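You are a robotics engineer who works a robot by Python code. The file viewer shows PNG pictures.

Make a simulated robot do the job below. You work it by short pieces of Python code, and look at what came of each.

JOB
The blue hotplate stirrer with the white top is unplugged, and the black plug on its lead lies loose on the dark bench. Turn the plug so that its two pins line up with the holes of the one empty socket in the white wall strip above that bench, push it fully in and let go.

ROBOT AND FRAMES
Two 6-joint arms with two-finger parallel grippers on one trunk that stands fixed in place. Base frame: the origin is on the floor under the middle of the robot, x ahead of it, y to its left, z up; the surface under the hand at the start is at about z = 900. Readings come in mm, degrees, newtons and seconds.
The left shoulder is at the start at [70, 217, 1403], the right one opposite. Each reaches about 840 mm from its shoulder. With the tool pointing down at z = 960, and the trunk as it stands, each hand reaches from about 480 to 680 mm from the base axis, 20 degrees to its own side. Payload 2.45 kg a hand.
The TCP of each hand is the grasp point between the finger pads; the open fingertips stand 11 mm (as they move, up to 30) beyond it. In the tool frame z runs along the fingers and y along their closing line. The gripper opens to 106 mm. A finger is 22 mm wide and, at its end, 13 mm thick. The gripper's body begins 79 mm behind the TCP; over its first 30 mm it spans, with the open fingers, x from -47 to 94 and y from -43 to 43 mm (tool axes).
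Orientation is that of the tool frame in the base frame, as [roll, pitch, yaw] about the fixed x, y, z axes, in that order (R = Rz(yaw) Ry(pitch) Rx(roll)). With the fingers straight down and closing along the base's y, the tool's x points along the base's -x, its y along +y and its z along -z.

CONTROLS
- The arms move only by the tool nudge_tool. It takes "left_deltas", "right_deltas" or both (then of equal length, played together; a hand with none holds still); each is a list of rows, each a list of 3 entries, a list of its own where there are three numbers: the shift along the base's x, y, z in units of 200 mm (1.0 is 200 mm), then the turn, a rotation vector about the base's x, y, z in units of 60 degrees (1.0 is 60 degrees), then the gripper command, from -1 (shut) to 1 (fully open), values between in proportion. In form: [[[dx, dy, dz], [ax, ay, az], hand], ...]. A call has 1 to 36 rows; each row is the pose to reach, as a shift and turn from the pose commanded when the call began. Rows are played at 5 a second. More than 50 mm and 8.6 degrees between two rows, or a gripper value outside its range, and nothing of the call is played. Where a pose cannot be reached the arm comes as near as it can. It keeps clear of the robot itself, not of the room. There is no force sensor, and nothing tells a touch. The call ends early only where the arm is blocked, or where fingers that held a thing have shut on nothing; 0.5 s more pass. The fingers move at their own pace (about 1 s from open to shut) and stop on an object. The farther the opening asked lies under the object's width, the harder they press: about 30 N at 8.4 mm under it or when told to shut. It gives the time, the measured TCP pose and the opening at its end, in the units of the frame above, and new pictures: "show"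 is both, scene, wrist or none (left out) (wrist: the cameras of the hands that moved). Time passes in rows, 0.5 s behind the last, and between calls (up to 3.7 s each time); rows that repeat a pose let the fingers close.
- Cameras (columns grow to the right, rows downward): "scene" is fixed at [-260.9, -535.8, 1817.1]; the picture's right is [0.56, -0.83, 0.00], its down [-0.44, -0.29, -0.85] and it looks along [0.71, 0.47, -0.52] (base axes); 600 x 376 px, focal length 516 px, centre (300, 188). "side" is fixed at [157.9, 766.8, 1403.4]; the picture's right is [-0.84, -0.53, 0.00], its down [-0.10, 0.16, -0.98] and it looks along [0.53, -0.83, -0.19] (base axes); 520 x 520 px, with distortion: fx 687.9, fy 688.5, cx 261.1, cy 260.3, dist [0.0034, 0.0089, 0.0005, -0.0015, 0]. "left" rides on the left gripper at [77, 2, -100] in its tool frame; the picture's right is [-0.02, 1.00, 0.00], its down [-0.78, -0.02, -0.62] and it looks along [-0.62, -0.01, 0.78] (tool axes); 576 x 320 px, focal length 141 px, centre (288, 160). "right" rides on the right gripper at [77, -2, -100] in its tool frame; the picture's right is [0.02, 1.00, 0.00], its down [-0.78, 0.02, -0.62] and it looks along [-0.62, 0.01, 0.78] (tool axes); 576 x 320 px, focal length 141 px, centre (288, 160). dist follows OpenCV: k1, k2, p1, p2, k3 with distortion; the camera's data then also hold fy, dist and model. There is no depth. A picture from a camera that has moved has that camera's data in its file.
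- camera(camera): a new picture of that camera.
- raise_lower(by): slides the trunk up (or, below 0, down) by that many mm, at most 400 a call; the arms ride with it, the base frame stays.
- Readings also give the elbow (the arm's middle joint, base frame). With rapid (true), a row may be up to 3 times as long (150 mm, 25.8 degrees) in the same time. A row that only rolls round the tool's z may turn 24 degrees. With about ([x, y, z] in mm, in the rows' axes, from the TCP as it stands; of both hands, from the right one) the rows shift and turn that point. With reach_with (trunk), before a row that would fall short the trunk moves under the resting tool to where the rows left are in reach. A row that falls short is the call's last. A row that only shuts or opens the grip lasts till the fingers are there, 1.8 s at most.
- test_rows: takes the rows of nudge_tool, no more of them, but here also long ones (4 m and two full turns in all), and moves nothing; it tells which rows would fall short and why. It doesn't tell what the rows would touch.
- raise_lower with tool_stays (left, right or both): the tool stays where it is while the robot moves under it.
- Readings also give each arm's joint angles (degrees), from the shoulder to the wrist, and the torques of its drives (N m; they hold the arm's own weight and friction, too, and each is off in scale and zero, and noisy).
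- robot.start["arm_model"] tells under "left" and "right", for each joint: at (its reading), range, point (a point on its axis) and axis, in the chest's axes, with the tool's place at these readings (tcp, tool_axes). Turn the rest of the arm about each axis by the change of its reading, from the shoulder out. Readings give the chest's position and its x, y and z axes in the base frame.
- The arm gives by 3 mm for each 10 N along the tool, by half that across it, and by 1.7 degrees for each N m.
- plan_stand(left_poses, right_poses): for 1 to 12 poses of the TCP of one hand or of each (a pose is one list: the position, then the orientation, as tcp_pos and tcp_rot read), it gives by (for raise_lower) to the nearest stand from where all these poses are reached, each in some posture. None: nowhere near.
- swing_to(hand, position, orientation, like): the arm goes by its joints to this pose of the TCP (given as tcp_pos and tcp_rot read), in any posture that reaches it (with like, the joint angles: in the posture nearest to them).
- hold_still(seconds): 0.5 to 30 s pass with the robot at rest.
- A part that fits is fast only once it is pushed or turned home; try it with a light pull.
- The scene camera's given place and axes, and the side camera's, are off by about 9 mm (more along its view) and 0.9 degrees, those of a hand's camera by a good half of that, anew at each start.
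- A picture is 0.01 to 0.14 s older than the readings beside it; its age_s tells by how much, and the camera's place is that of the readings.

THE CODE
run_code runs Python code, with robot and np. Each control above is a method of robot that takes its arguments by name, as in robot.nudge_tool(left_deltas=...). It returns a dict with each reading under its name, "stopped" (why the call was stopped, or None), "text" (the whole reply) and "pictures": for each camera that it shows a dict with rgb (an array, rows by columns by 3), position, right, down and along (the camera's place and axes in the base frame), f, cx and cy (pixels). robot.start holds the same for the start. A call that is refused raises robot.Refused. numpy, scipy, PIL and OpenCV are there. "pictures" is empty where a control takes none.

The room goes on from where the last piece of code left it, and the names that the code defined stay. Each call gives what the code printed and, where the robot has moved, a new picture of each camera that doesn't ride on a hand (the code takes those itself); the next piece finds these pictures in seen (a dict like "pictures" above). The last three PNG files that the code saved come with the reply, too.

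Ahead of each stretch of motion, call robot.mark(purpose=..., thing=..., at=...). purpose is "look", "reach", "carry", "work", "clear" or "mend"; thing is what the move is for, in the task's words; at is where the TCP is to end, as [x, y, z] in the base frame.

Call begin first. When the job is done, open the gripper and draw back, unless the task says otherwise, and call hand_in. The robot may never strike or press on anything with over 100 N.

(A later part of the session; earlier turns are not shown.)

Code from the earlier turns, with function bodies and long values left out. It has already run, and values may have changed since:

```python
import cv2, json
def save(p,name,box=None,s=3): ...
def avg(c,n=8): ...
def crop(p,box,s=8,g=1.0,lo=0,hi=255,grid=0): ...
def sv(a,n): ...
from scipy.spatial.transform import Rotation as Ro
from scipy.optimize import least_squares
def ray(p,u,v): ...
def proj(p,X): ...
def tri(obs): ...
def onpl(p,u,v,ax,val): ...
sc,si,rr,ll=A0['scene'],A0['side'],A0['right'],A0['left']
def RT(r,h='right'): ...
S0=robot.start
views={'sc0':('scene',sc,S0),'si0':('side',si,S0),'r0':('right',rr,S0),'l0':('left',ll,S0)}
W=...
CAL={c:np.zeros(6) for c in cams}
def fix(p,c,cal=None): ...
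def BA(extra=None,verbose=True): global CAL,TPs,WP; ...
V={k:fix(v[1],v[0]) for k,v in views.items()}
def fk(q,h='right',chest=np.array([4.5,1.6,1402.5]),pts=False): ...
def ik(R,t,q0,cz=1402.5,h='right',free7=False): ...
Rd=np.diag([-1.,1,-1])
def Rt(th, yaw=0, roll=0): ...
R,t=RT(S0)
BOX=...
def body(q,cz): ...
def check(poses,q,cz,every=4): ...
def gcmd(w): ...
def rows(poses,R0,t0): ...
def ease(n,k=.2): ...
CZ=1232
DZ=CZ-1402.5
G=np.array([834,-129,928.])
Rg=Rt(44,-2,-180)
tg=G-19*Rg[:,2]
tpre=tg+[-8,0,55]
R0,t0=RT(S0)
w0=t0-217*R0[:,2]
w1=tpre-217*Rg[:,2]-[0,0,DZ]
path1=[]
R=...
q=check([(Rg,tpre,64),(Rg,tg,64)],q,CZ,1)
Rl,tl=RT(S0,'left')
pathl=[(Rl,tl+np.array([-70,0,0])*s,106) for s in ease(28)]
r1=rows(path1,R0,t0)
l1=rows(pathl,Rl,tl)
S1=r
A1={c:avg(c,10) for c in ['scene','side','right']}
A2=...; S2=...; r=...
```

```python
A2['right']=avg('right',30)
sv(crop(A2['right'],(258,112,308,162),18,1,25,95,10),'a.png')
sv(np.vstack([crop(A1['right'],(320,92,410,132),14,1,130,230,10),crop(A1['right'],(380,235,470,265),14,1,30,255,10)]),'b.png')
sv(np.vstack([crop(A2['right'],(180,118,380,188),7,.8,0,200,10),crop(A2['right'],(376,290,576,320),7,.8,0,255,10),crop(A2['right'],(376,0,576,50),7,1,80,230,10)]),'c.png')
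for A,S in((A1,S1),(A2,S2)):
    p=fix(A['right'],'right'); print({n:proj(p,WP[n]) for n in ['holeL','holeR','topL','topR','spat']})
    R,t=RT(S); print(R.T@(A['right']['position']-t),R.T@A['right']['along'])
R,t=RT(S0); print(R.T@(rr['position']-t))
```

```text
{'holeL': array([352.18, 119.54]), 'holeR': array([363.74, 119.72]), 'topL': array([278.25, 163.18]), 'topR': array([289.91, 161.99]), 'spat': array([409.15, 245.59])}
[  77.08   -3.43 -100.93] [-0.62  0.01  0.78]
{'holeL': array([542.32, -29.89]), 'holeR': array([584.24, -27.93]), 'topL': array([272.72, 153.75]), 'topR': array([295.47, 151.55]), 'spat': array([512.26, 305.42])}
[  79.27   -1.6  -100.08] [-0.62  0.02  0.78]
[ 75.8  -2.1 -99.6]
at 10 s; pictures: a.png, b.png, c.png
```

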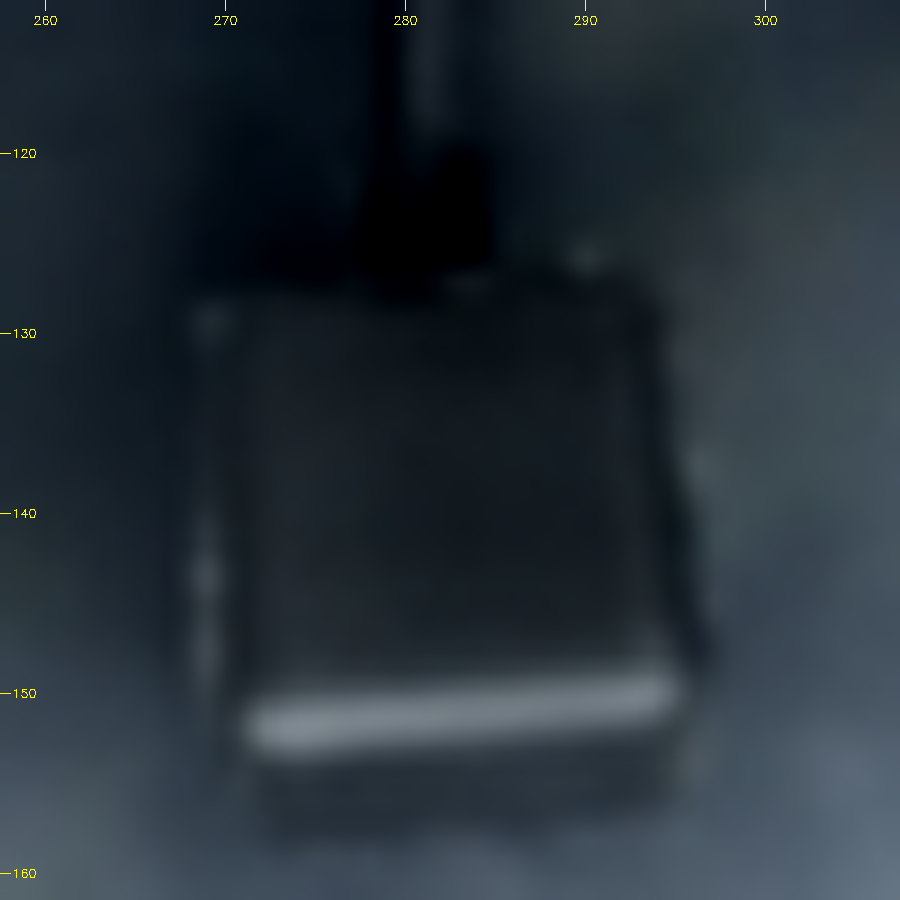

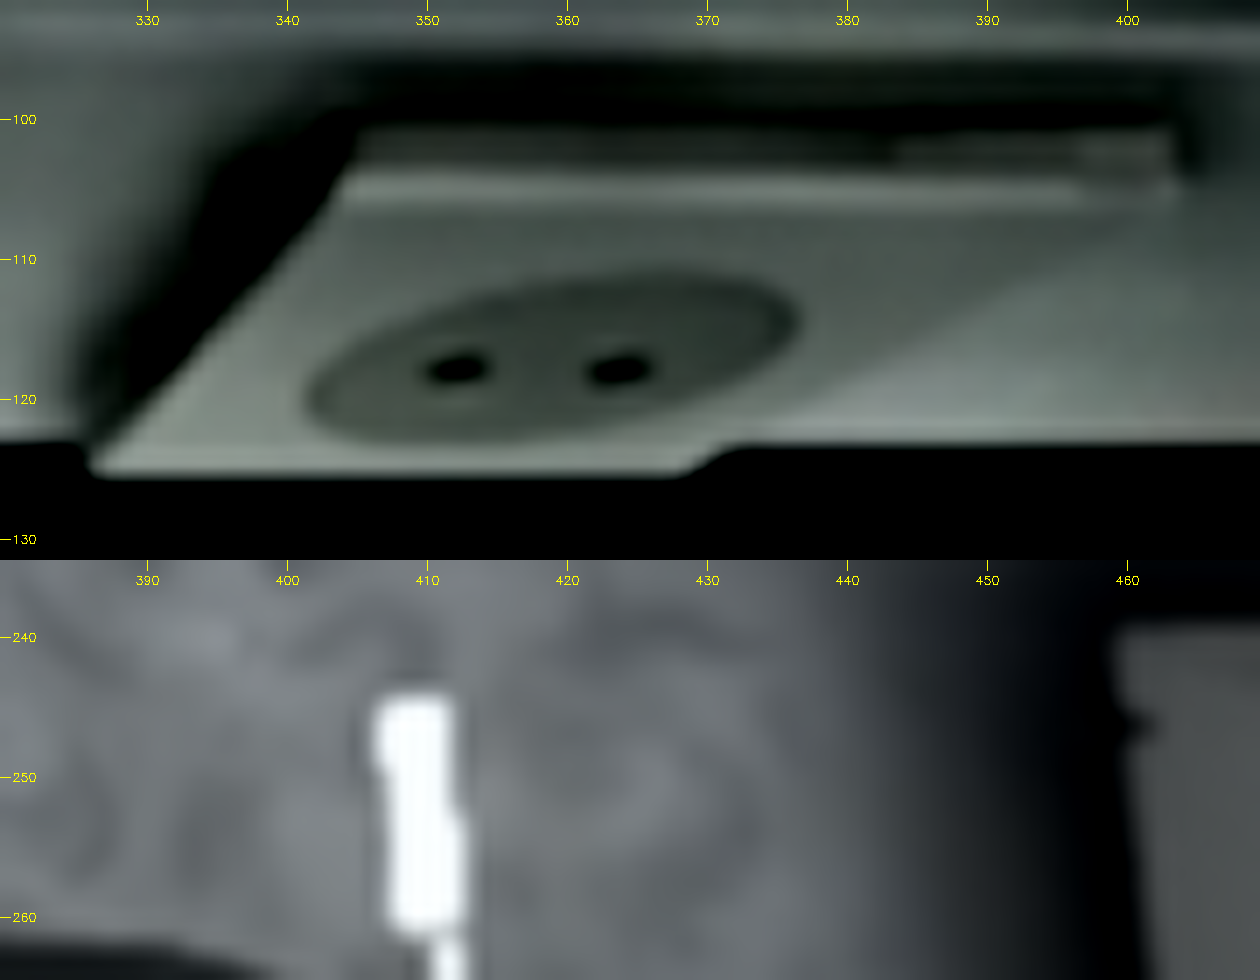

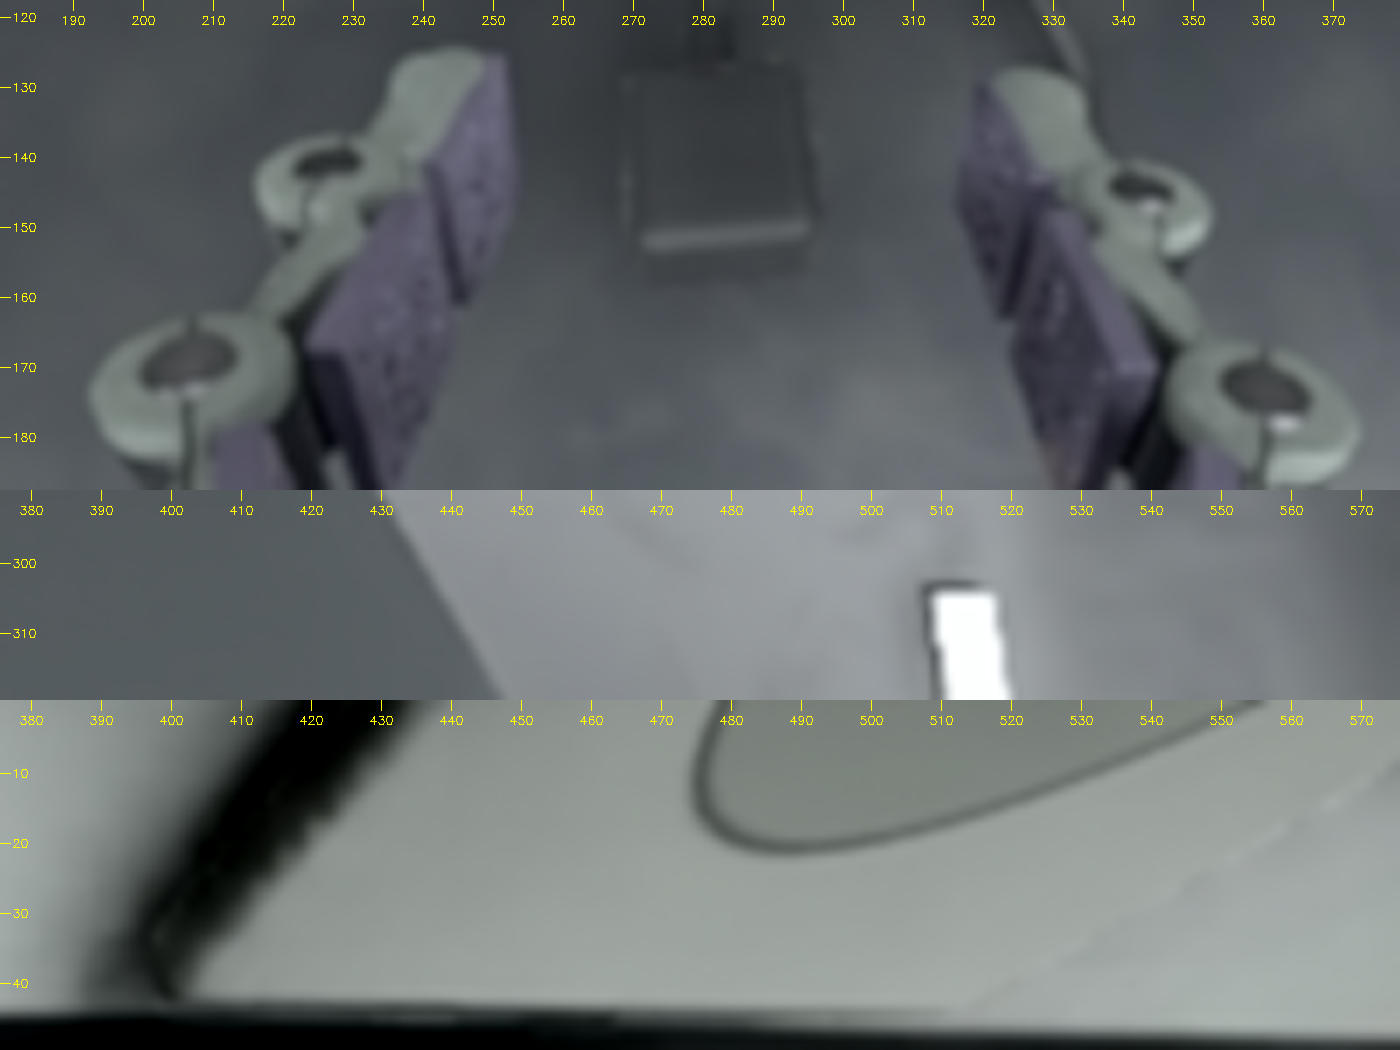

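```python
print(A1['right']['position'],A2['right']['position'],fk(S2['right_joint angles'],'right',np.array([6.5,1.6,CZ-3]))[1])
CMD=[Rg,tpre.copy()]
def go(poses,**k):
    global CMD,last
    r=robot.nudge_tool(right_deltas=rows(poses,*CMD),**k); last=r
    CMD=[poses[-1][0],np.array(poses[-1][1],float)]
    print('stopped',r['stopped'],'cmd',CMD[1],'|',*[(n,r['right_'+n]) for n in ['tcp_pos','tcp_rot','width','joint angles','joint torques']],r['chest position'])
    if r['stopped'] or 'short' in r['text']: print(r['text'])
    return r
tg=np.array([822.5,-128,941.5])
p=[(Rg,tpre+(tg-tpre)*s,64-6*s) for s in ease(6,.3)]+[(Rg,tg,0)]
check(p,S2['right_joint angles'],CZ)
S3=go(p)
A3={c:avg(c,12) for c in ['scene','side','right']}
sv(crop(A3['right'],(218,90,358,200),8,.8,10,160,10),'a.png')
sv(crop(A3['side'],(165,350,275,440),9,.7,5,200,10),'b.png')
```

```text
[ 798.  -126.3 1294.7] [ 797.8 -126.6 1124.7] [ 810.33 -129.79 1000.24]
0 [ 813.45 -128.5   993.04] [  61.18   -9.45    0.     39.66  -12.35  -57.94 -169.1 ] 0.0
4 [ 821.86 -128.04  945.13] [  66.03   -8.83    0.     22.25  -13.48  -45.6  -165.69] 0.0
6 [ 822.5 -128.   941.5] [  67.27   -8.77    0.     19.29  -13.7   -43.91 -165.1 ] 0.0
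{'elbow': (74, 'knobs', 0), 'fore': (47, 'plate', 1), 'wrist': (78, 'plate', 5), 'body': (66, 'bench', 5), 'cam': (50, 'strip', 5), 'tip': (13, 'bench', 5)}
rows 7 max step 13.3 0
stopped None cmd [ 822.5 -128.   941.5] | ('tcp_pos', [821.2, -126.9, 942.9]) ('tcp_rot', [179.9, -43.8, -1.9]) ('width', 36.0) ('joint angles', [64.8, -8.8, 0.0, 24.4, -13.5, -46.3, -166.0]) ('joint torques', [16.95, 0.49, -0.81, 10.35, -0.05, 1.34, -0.1]) [3.1, 1.0, 1230.7]
at 13 s; pictures: scene, side, a.png, b.png
```

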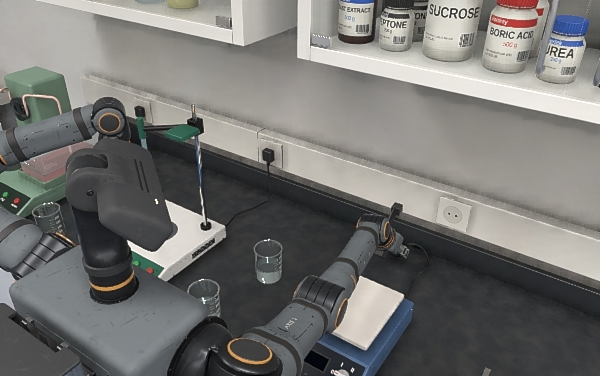

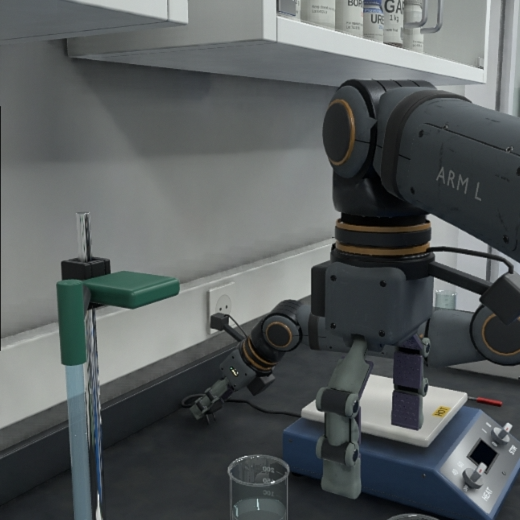

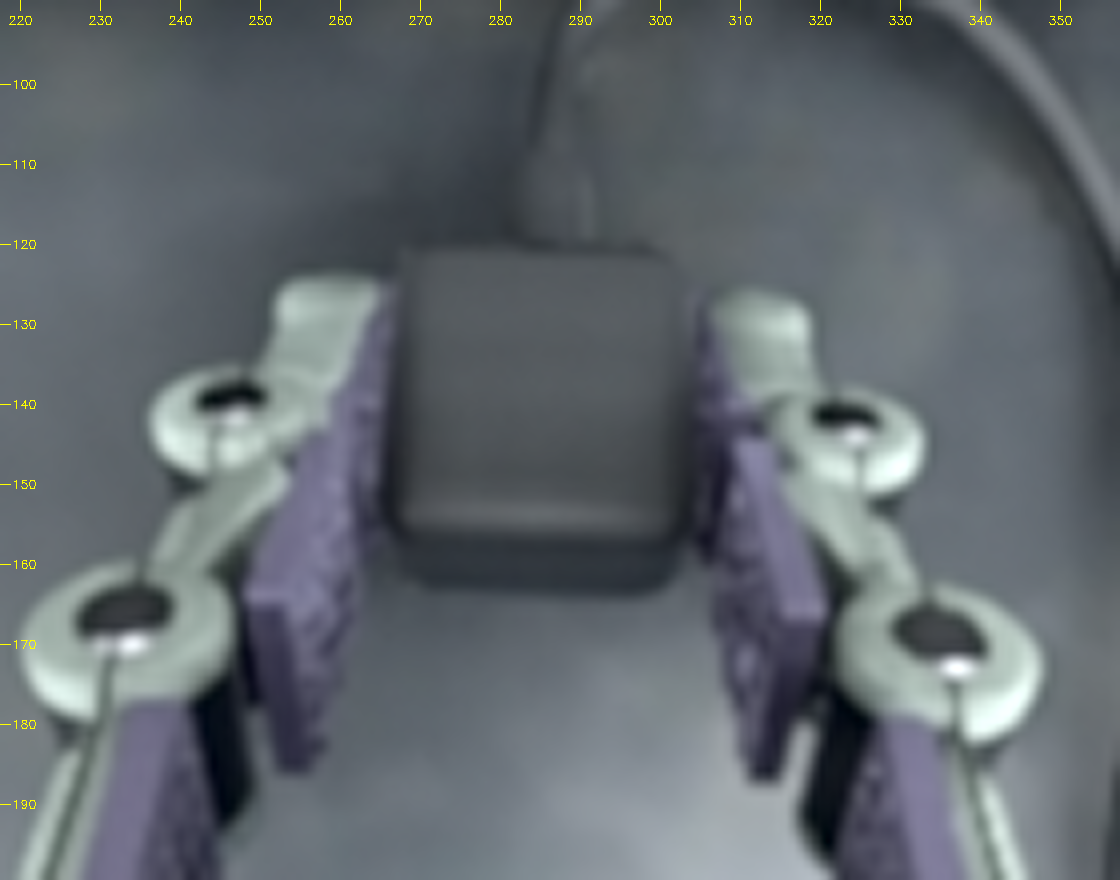

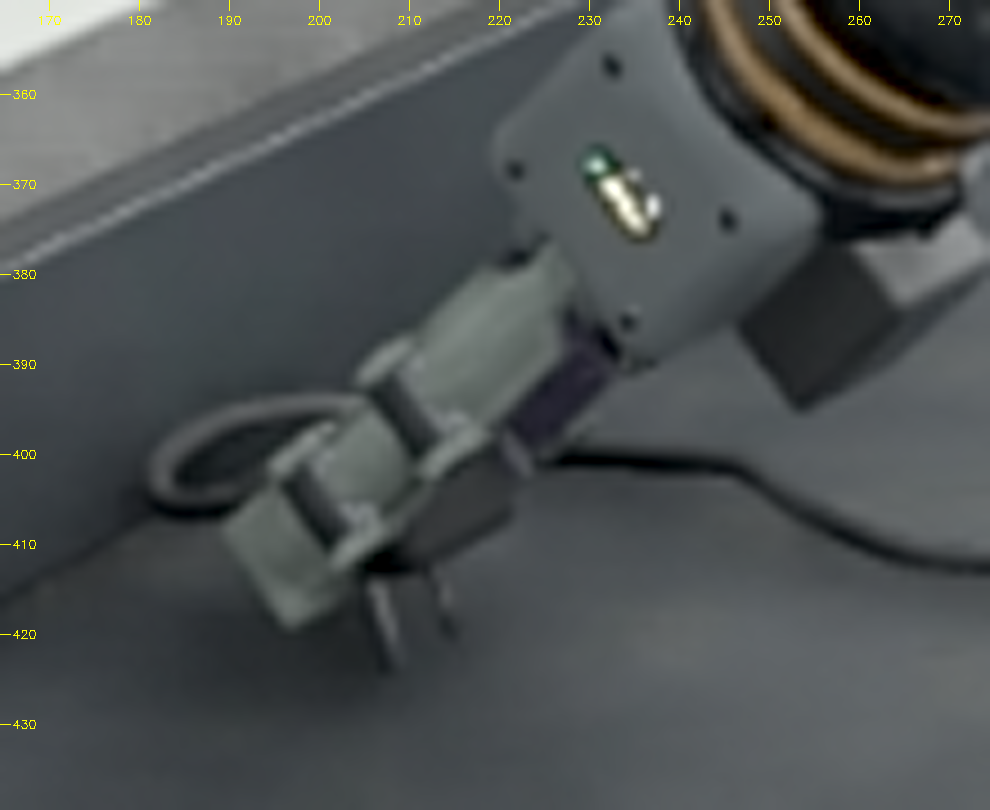

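```python
for uv in [(253,395),(246.5,385),(264,385.5),(274,380),(271,374)]:
    print(uv,[Rg.T@(onpl(V['si0'],*uv,1,y)-tg) for y in (-100,-128,-156)])
for n,uv,y in [('tipL',(208.2,424),-118.5),('tipR',(215,420.8),-137.5),('baseL',(205.3,413.3),-118.5),('baseR',(212,412),-137.5),('fing',(189.3,408.3),-97),('fing',(196.3,419.7),-97)]:
    X=onpl(V['si0'],*uv,1,y); print(n,X,Rg.T@(X-tg))
Gt=np.array([0,0,18.5]); G1=tg+Rg@Gt
Gs=np.array([686,-135,932.])
p2=[]
for s in ease(14,.3):
    R=Rt(44-32*s,-2-4*s,-180); g=G1+(Gs-G1)*s+[0,0,16*np.sin(np.pi*s)**.7]
    p2.append((R,g-R@Gt,0))
q=check(p2,S3['right_joint angles'],CZ,2)
for x,th in((678,0),(678,5),(690,3)):
    R=Rt(th,-6,-180); check([(R,np.array([x,-135,927])-27.5*R[:,2],0)],q,CZ)
print(robot.test_rows(right_deltas=rows(p2,*CMD))['text'])
```

```text
(253, 395) [array([ -46.53,  -24.39, -101.4 ]), array([-42.19,   2.96, -78.44]), array([-37.86,  30.31, -55.48])]
(246.5, 385) [array([ -27.92,  -24.81, -103.33]), array([-22.99,   2.53, -80.43]), array([-18.05,  29.87, -57.53])]
(264, 385.5) [array([ -47.52,  -23.67, -130.11]), array([ -43.21,    3.71, -108.08]), array([-38.91,  31.08, -86.05])]
(274, 380) [array([ -51.91,  -23.03, -151.86]), array([ -47.75,    4.37, -130.53]), array([ -43.59,   31.76, -109.2 ])]
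(271, 374) [array([ -42.01,  -23.22, -154.43]), array([ -37.52,    4.17, -133.19]), array([ -33.04,   31.56, -111.94])]
tipL [ 823.17 -118.5   901.91] [-27.25  -9.52  28.71]
tipR [ 822.61 -137.5   900.55] [-28.13   9.49  29.76]
baseL [ 828.75 -118.5   920.09] [-10.62  -9.71  19.51]
baseR [ 828.58 -137.5   915.4 ] [-13.51   9.28  23.23]
fing [845.94 -97.   933.29] [ 10.37 -31.8   21.43]
fing [831.74 -97.   916.01] [-11.84 -31.3   24.  ]
0 [ 820.78 -128.07  943.26] [  66.12   -8.83    0.     21.93  -13.43  -45.76 -165.64] 0.0
2 [ 807.03 -128.65  950.14] [  62.02   -9.16    0.     32.1   -12.41  -54.82 -167.52] 0.0
4 [ 780.65 -129.81  958.27] [  58.8    -9.6     0.     41.84  -11.48  -67.19 -168.86] 0.0
6 [ 752.01 -131.12  962.43] [  57.05   -9.9     0.     48.05  -10.77  -78.07 -169.33] 0.0
8 [ 723.47 -132.49  961.8 ] [  55.77  -10.01    0.     52.12  -10.04  -87.29 -169.31] 0.0
10 [ 697.39 -133.81  956.88] [  54.57   -9.96    0.     54.73   -9.24  -94.59 -169.02] 0.0
12 [ 683.86 -134.51  951.65] [  53.78   -9.87    0.     55.73   -8.75  -97.86 -168.78] 0.0
13 [ 682.17 -134.6   950.1 ] [  53.62   -9.85    0.     55.8    -8.69  -98.14 -168.74] 0.0
{'elbow': (39, 'knobs', 13), 'fore': (28, 'plate', 13), 'wrist': (79, 'plate', 0), 'body': (19, 'plate', 13), 'cam': (51, 'strip', 0), 'tip': (15, 'bench', 0)}
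0 [ 678.  -135.   954.5] [  68.54   -7.87    0.     30.13   -2.93  -99.02 -167.11] 0.0
{'elbow': (100, 'plate', 0), 'fore': (78, 'plate', 0), 'wrist': (99, 'plate', 0), 'body': (38, 'plate', 0), 'cam': (93, 'strip', 0), 'tip': (25, 'bench', 0)}
0 [ 675.62 -134.75  954.4 ] [  59.77   -8.83    0.     46.18   -5.73 -101.5  -167.91] 0.0
{'elbow': (67, 'knobs', 0), 'fore': (46, 'plate', 0), 'wrist': (91, 'plate', 0), 'body': (31, 'plate', 0), 'cam': (106, 'strip', 0), 'tip': (25, 'bench', 0)}
0 [ 688.57 -134.85  954.46] [  68.21   -8.02    0.     30.68   -3.71  -96.33 -167.11] 0.0
{'elbow': (98, 'plate', 0), 'fore': (77, 'plate', 0), 'wrist': (100, 'plate', 0), 'body': (39, 'plate', 0), 'cam': (89, 'strip', 0), 'tip': (25, 'bench', 0)}
rows 14 max step 14.9 3.3
every row is in reach
at 13 s; pictures: scene, side
```

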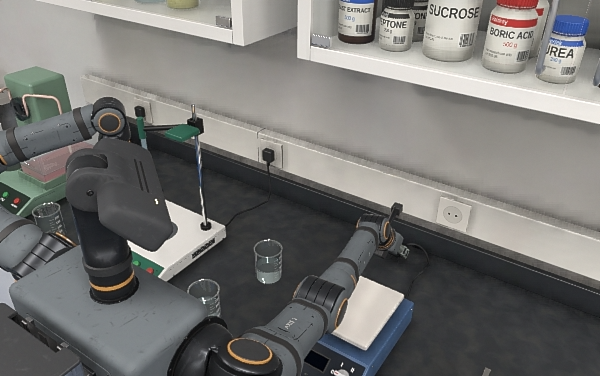

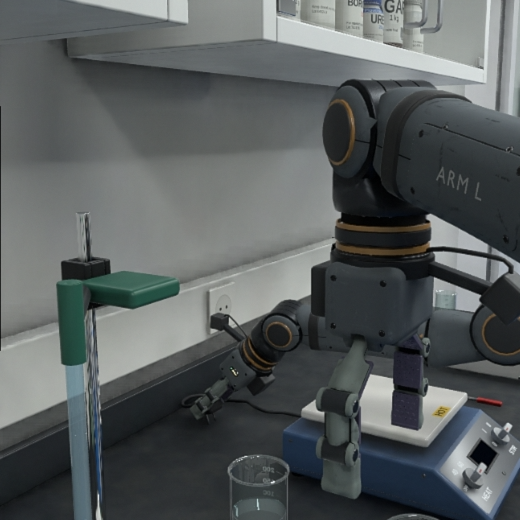

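```python
Gs=np.array([689,-135,929.])
p2=[]
for s in ease(12,.3):
    R=Rt(44-32*s,-2-4*s,-180); g=G1+(Gs-G1)*s+[0,0,16*abs(np.sin(np.pi*s))**.7]
    p2.append((R,g-R@Gt,0))
robot.mark(purpose='carry',thing='black plug',at=p2[-1][1].tolist())
S4=go(p2)
A4={c:avg(c,12) for c in ['scene','side','right']}
sv(crop(A4['right'],(168,50,448,220),5,.8,10,160,10),'a.png')
sv(crop(A4['side'],(185,360,315,460),9,.7,5,200,10),'b.png')
```

```text
rows 12 max step 16.6 3.8
stopped None cmd [ 685.17 -134.6   947.1 ] | ('tcp_pos', [682.1, -134.9, 949.3]) ('tcp_rot', [-179.9, -12.6, -5.7]) ('width', 36.0) ('joint angles', [52.8, -9.8, 0.0, 57.3, -8.7, -97.8, -169.2]) ('joint torques', [13.93, -0.48, -1.42, 7.06, -0.09, -0.59, -0.01]) [2.6, 1.2, 1230.7]
at 16 s; pictures: scene, side, a.png, b.png
```

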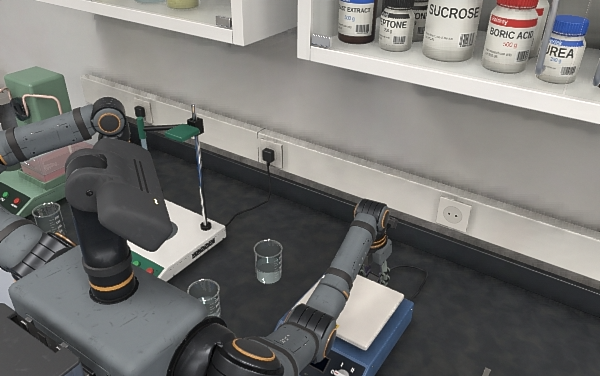

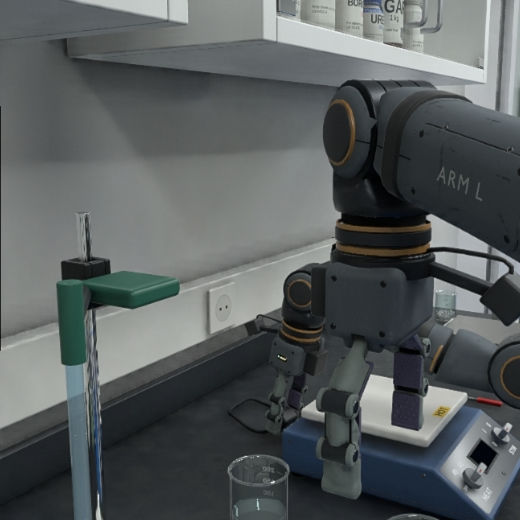

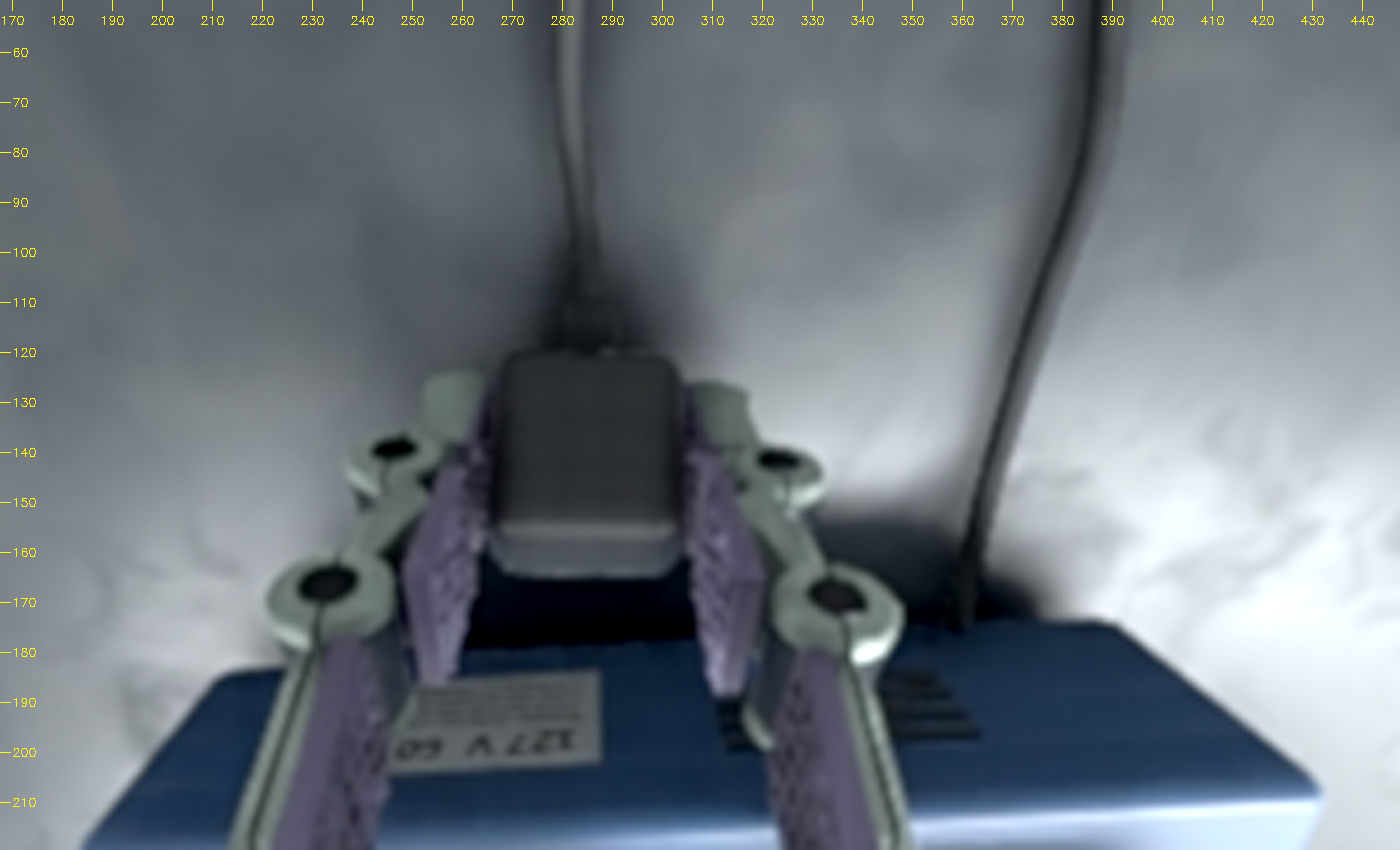

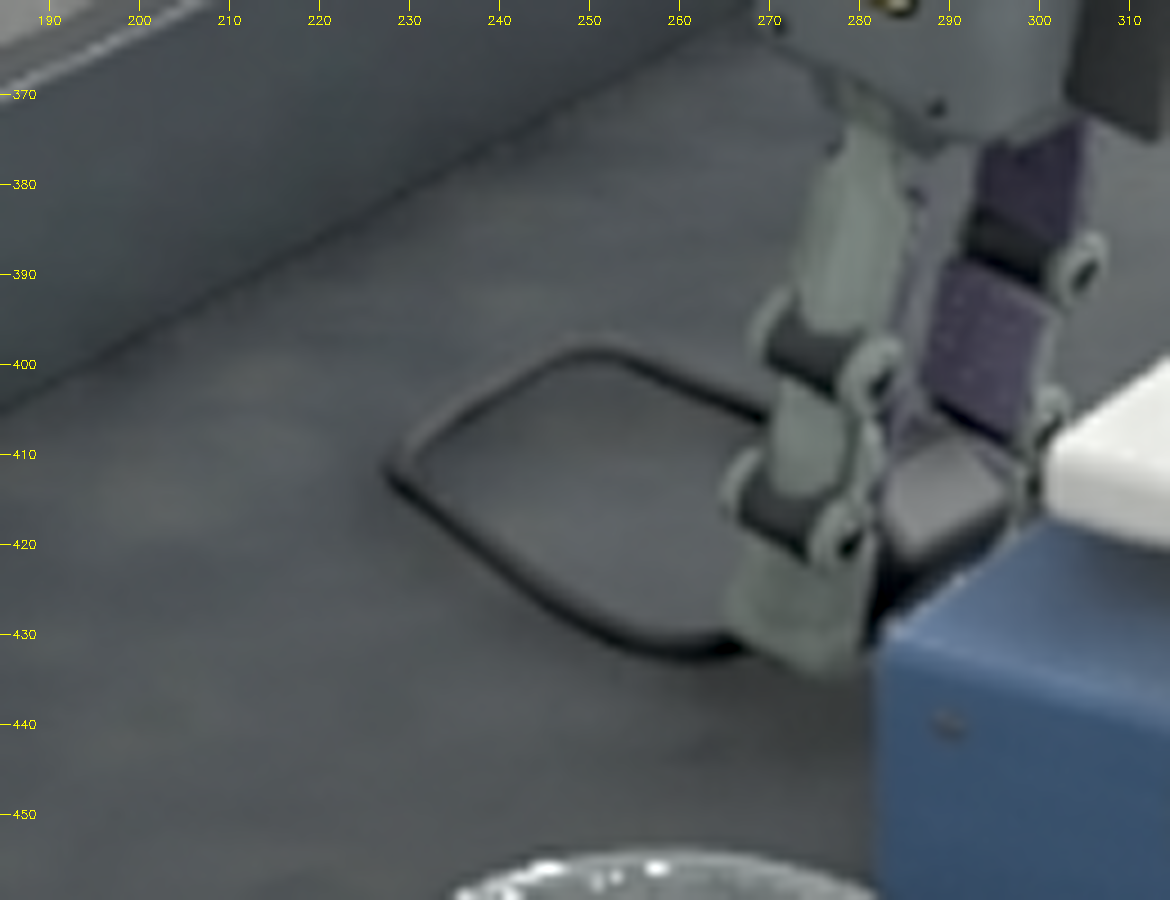

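```python
S5=go([(CMD[0],CMD[1],44)])
A5={c:avg(c,12) for c in ['scene','side','right','left']}
sv(crop(A5['right'],(218,80,358,200),9,.8,10,160,10),'a.png')
sv(crop(A5['side'],(215,380,315,450),13,.7,5,200,10),'b.png')
sv(crop(A5['left'],(0,100,288,260),5,.7,5,255,20),'c.png')
```

```text
rows 1 max step 0 0
stopped None cmd [ 685.17 -134.6   947.1 ] | ('tcp_pos', [683.9, -135.1, 948.0]) ('tcp_rot', [180.0, -11.8, -5.7]) ('width', 44.5) ('joint angles', [53.7, -9.6, 0.0, 55.4, -8.3, -97.6, -169.0]) ('joint torques', [16.22, 0.71, -0.65, 9.11, 0.1, 0.59, -0.1]) [2.8, 1.1, 1230.7]
at 18 s; pictures: scene, side, a.png, b.png, c.png
```

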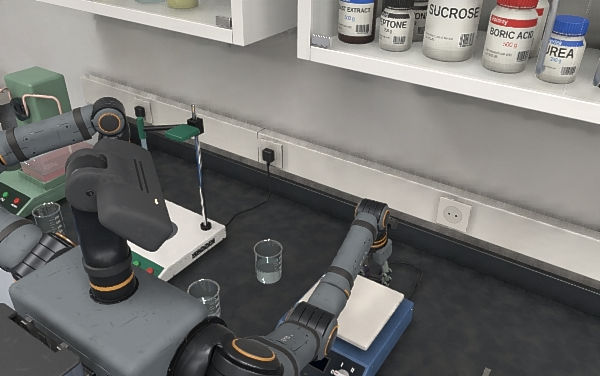

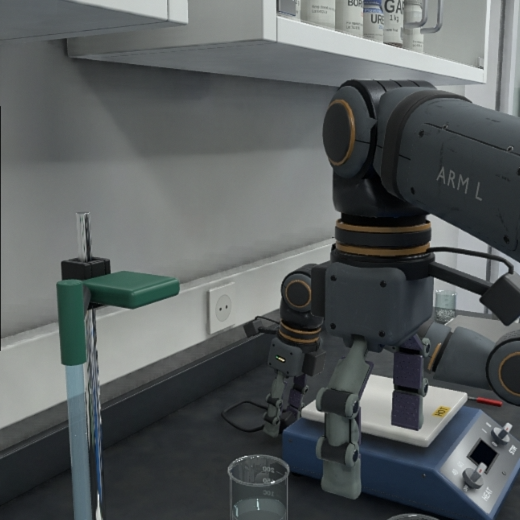

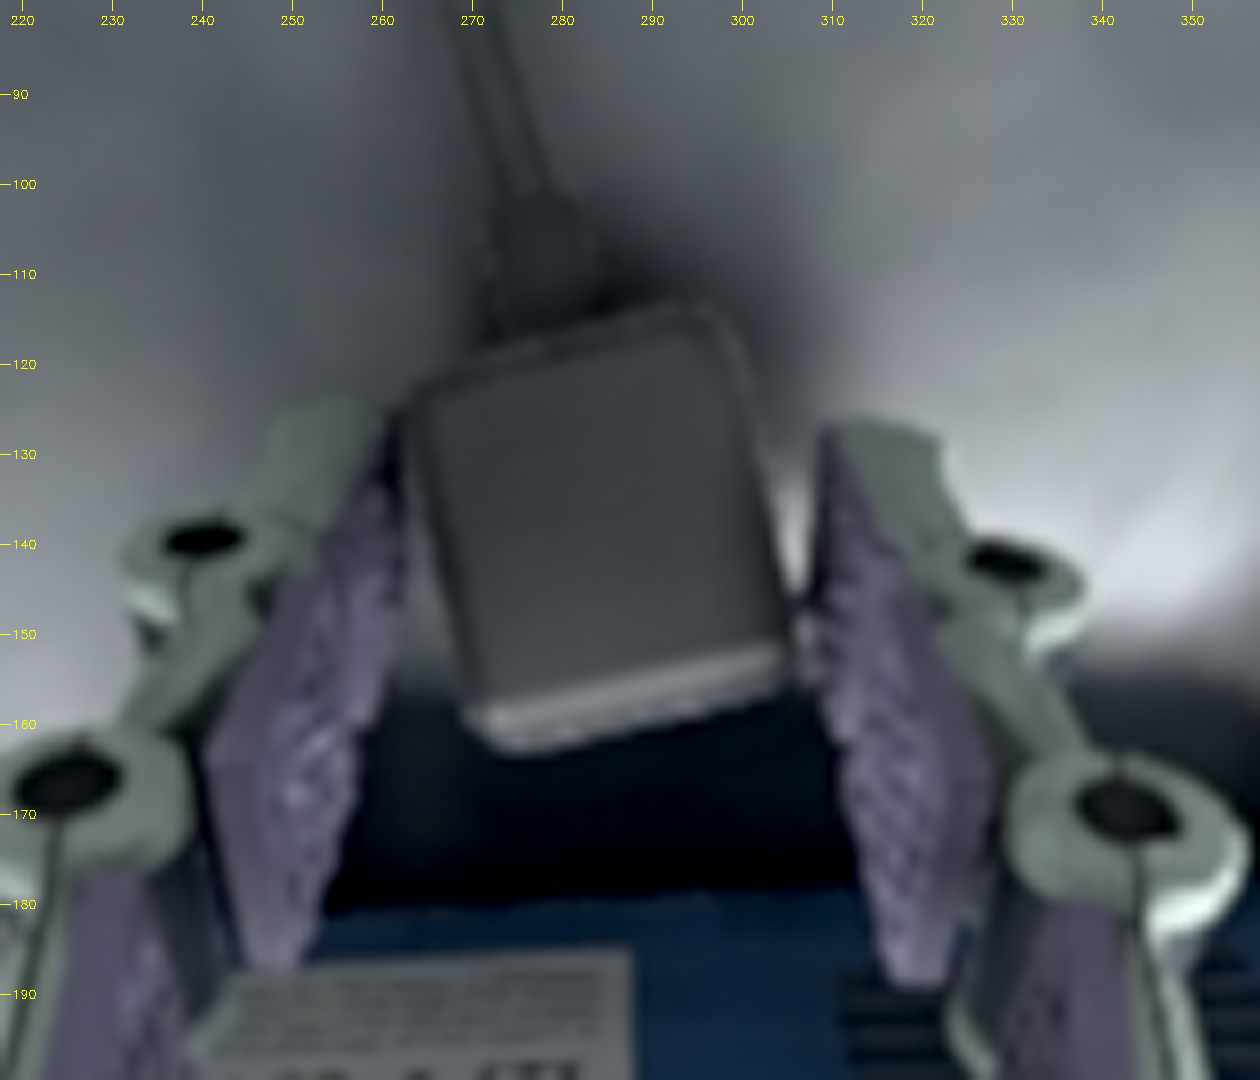

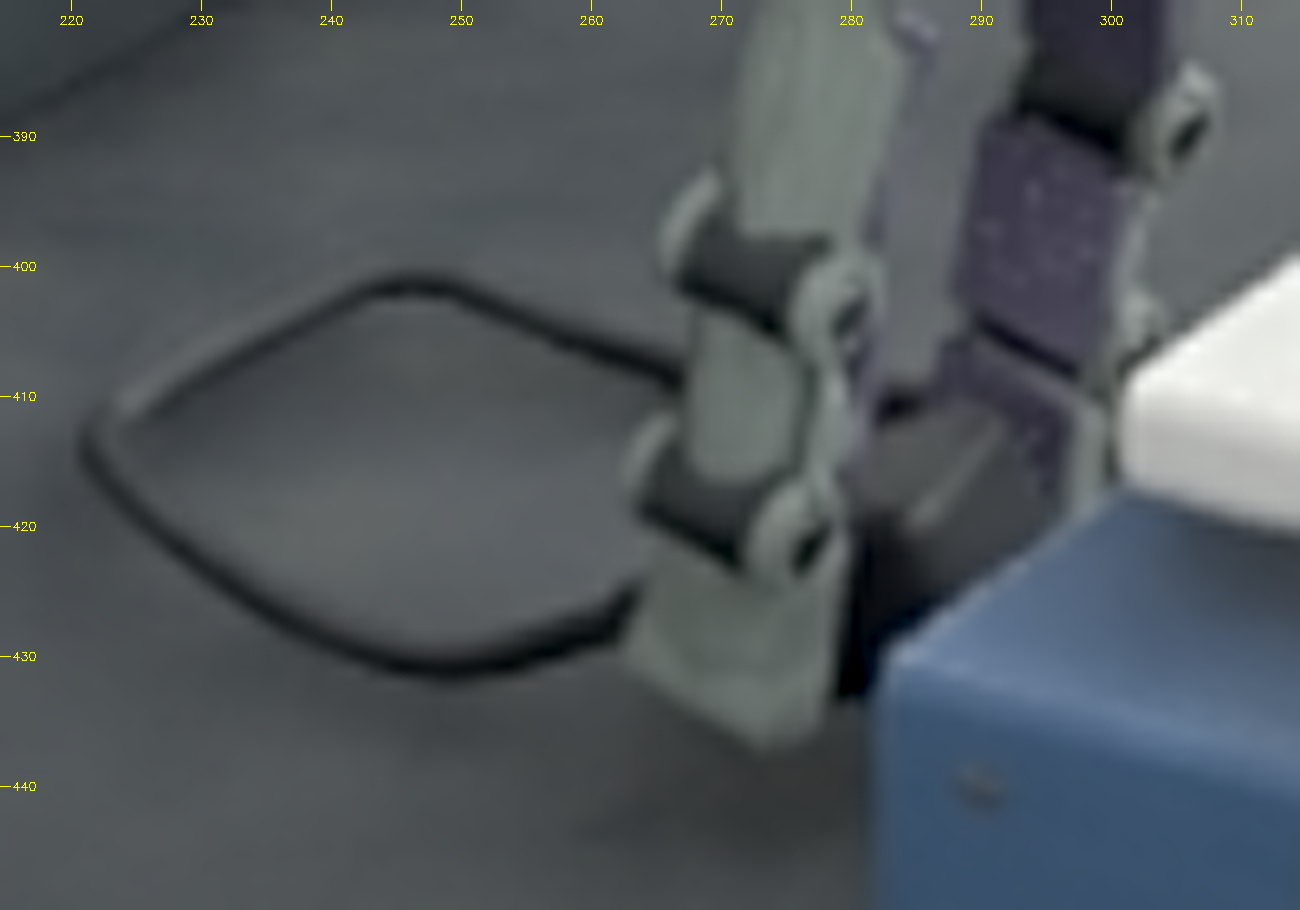

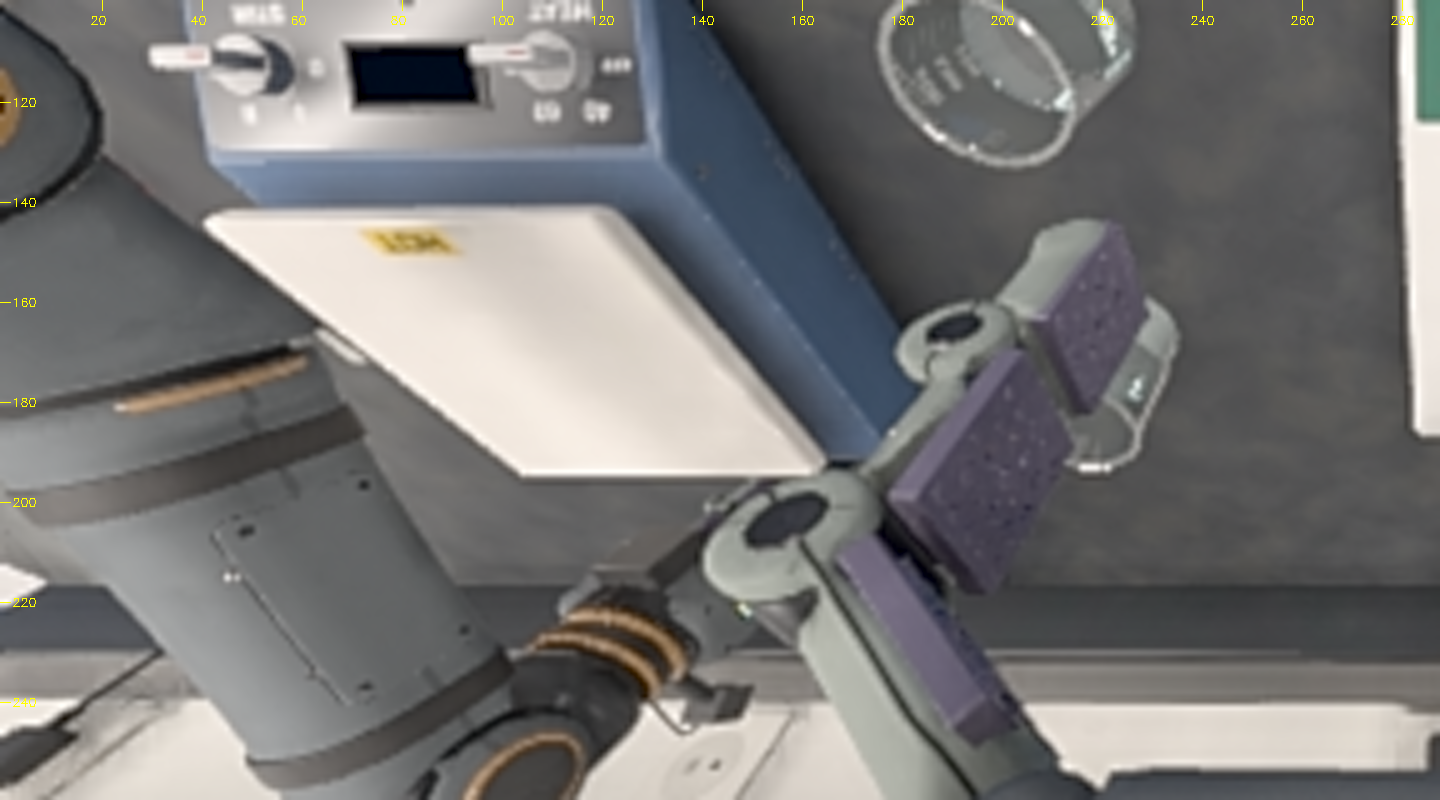

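```python
from scipy.spatial import ConvexHull
def px(box,s,pts): return (np.array(pts,float))/s-.5+np.array(box[:2])
views['r1']=('right',A1['right'],S1); views['r2']=('right',A2['right'],S2)
W['holeL'].append(('r1',*px((320,92),14,(457,369)),.2)); W['holeR'].append(('r1',*px((320,92),14,(620,370)),.2))
W['spat']+=[('r1',409,244,.5),('r2',512.7,303.5,.7)]
W['topL'].append(('r2',271.3,152,1)); W['topR'].append(('r2',295,149.8,1))
BA(verbose=False); print(CAL,WP['holeL'],WP['holeR'],WP['pinL'],WP['pinR'],TPs)
V={k:fix(v[1],v[0]) for k,v in views.items()}
def F(A,c): return fix(A[c],c)
n=200;i_=np.arange(n)+.5;ph=np.arccos(1-2*i_/n);th_=np.pi*(1+5**.5)*i_
SPH=np.stack([np.cos(th_)*np.sin(ph),np.sin(th_)*np.sin(ph),np.cos(ph)],1)
SG=np.array([[a,b,c] for a in(-1,1) for b in(-1,1) for c in(-1,1)])
def bodypts(D): return ((SG*(np.array(D[:3])/2-D[3]))[:,None]+SPH[None]*D[3]).reshape(-1,3)
def Rp(b,yaw,roll): return Rt(-b,yaw,-180)@Ro.from_euler('x',roll,degrees=True).as_matrix()
def sil(p,R,t,D,uv):
    h=ConvexHull(proj(p,bodypts(D)@R.T+t)); return (uv@h.equations[:,:2].T+h.equations[:,2]).max(1)
def lin(p,R,t,a,b,uv):
    A,B=proj(p,np.array([a,b])@R.T+t); d=(B-A)/np.linalg.norm(B-A); return (uv-A)@[-d[1],d[0]]
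def edge(D,sx=-1): k=D[3]*(1-.707); return [sx*(D[0]/2-k),-10,-D[2]/2+k],[sx*(D[0]/2-k),10,-D[2]/2+k]
def overlay(p,R,t,D,box,s,g=.8,lo=10,hi=160,extra=[]):
    a=crop(p,box,s,g,lo,hi,10); f=lambda X:((proj(p,np.array(X,float)@R.T+t)+.5-box[:2])*s).astype(np.int32)
    P_=f(bodypts(D)); cv2.polylines(a,[cv2.convexHull(P_)],True,(255,0,0),1)
    cv2.polylines(a,[f(edge(D))],False,(255,128,0),1)
    for y in(-9.5,9.5): cv2.polylines(a,[f([[D[4],y,D[2]/2],[D[4],y,D[2]/2+D[5]]])],False,(0,255,0),1)
    cv2.polylines(a,[f([[D[0]/2,0,D[6]],[D[0]/2+11,0,D[6]]])],False,(0,255,255),1)
    for X in extra: cv2.circle(a,tuple(((proj(p,X)+.5-box[:2])*s).astype(int).tolist()),3,(255,0,255),1)
    return a
def resP(x):
    D=x[:7]; o=[]
    R,t=Rp(*x[10:13]),x[7:10]; s_=V['si0']; b=(170,380)
    o+=list(sil(s_,R,t,D,px(b,14,[(325,440),(400,514),(540,488),(640,445),(708,310),(600,228),(400,290)]))/.5)
    o+=list(lin(s_,R,t,*edge(D),px(b,14,[(560,325),(660,250)]))/.6)
    for y,tip,base in((-9.5,(528,637),(493,505)),(9.5,(620,595),(592,480))):
        o+=list((proj(s_,t+R@[D[4],y,D[2]/2+D[5]])-px(b,14,tip))/.6); o+=list(lin(s_,R,t,[D[4],y,0],[D[4],y,30],px(b,14,[base]))/.5)
    o+=list(lin(s_,R,t,[0,0,D[6]],[30,0,D[6]],px(b,14,[(280,385)]))/.5)
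    b=(258,112); o+=list(sil(V['r2'],R,t,D,px(b,18,[(180,400),(190,650),(670,350),(712,650),(260,290),(580,275),(330,850),(620,825)]))/.6)
    o+=list(lin(V['r2'],R,t,*edge(D),px(b,18,[(280,727),(650,693)]))/.7)
    R,t=Rp(*x[16:19]),x[13:16]; p=F(A3,'right'); b=(218,90)
    o+=list(sil(p,R,t,D,px(b,8,[(390,400),(383,510),(693,400),(695,520),(450,243),(620,250),(460,588),(620,596)]))/.5)
    o+=list(lin(p,R,t,*edge(D),px(b,8,[(430,513),(650,520)]))/1)
    s_=F(A3,'side')
    for y,tip,base in((-9.5,(208.2,424),(205.5,414)),(9.5,(215,420.8),(212.3,413))):
        o+=list((proj(s_,t+R@[D[4],y,D[2]/2+D[5]])-tip)/.6); o+=list(lin(s_,R,t,[D[4],y,0],[D[4],y,30],np.array([base]))/.5)
    o+=[(x[17]+2)/1,x[18]/1]
    R,t=Rp(*x[22:25]),x[19:22]; p=F(A5,'right'); b=(218,80)
    o+=list(sil(p,R,t,D,px(b,9,[(402,440),(430,580),(458,700),(745,365),(770,510),(793,640),(450,362),(630,313),(530,753),(750,706)]))/.5)
    o+=list(lin(p,R,t,*edge(D),px(b,9,[(490,715),(765,660)]))/1)
    s_=F(A5,'side'); b=(215,380)
    o+=list(lin(s_,R,t,*edge(D),px(b,13,[(925,515),(998,428)]))/.6)
    o+=list(sil(s_,R,t,D,px(b,13,[(900,428),(955,403),(848,700)]))/.6)
    o+=list(lin(s_,R,t,[0,0,D[6]],[30,0,D[6]],px(b,13,[(625,605)]))/.6)
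    o+=[((t+R@[D[4],y,D[2]/2+D[5]])[2]-900)/1.5 for y in(-9.5,9.5)]
    o+=[(D[1]-36.5)/1,(D[3]-3)/1,(D[5]-19)/1]
    return np.array(o)
x0=np.r_[38,36,22,3,0,19,0, 836,-128,928,16,4,0, 834,-128,929,16,-2,0, 685,-135,928,20,8,0]
s=least_squares(resP,x0,diff_step=None,x_scale=1,loss='soft_l1'); x=s.x; D=x[:7]
print(s.cost,D,x[7:13],x[13:19],x[19:25],sep='\n'); print(np.sqrt(np.diag(np.linalg.inv(s.jac.T@s.jac))))
sv(overlay(V['si0'],Rp(*x[10:13]),x[7:10],D,(170,380,240,435),14,.8,10,90),'a.png')
sv(overlay(F(A5,'right'),Rp(*x[22:25]),x[19:22],D,(238,90,338,180),10),'b.png')
sv(overlay(F(A5,'side'),Rp(*x[22:25]),x[19:22],D,(235,390,315,450),13,.7,5,120),'c.png')
```

```text
{'scene': array([-2.4 , -5.23, -4.13,  0.22,  0.21, -0.64]), 'side': array([-0.41,  3.22,  3.96,  0.1 ,  0.16,  0.67]), 'right': array([ 1.61,  4.78,  6.05,  0.07,  0.62, -0.68]), 'left': array([ 0.21,  0.63,  1.91, -0.16,  0.06, -0.28])} [ 881.64 -239.77 1069.55] [ 881.49 -258.93 1069.56] [ 826.16 -118.35  900.58] [ 827.09 -137.55  899.19] {'hd': array([ 11.  ,  65.79, -20.12]), 'hp': array([ 11.05,  66.51, -52.39]), 'tip': array([10.27, 53.25, 10.26])}
17.931787903403066
[41.03 36.2  23.63  7.52  2.32 18.74 -3.53]
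[ 834.41 -126.9   929.77   19.21    3.95   -0.93]
[ 832.9  -130.22  929.19   18.36   -2.09    0.25]
[ 688.26 -135.67  929.45   24.47    8.89   -2.76]
[0.97 0.5  0.92 1.39 0.95 0.7  1.26 0.42 0.52 0.53 1.44 1.89 2.84 0.35 0.29 1.12 1.92 0.83 0.96 0.33 0.24 0.49 1.79 1.25 2.54]
at 18 s; pictures: a.png, b.png, c.png
```

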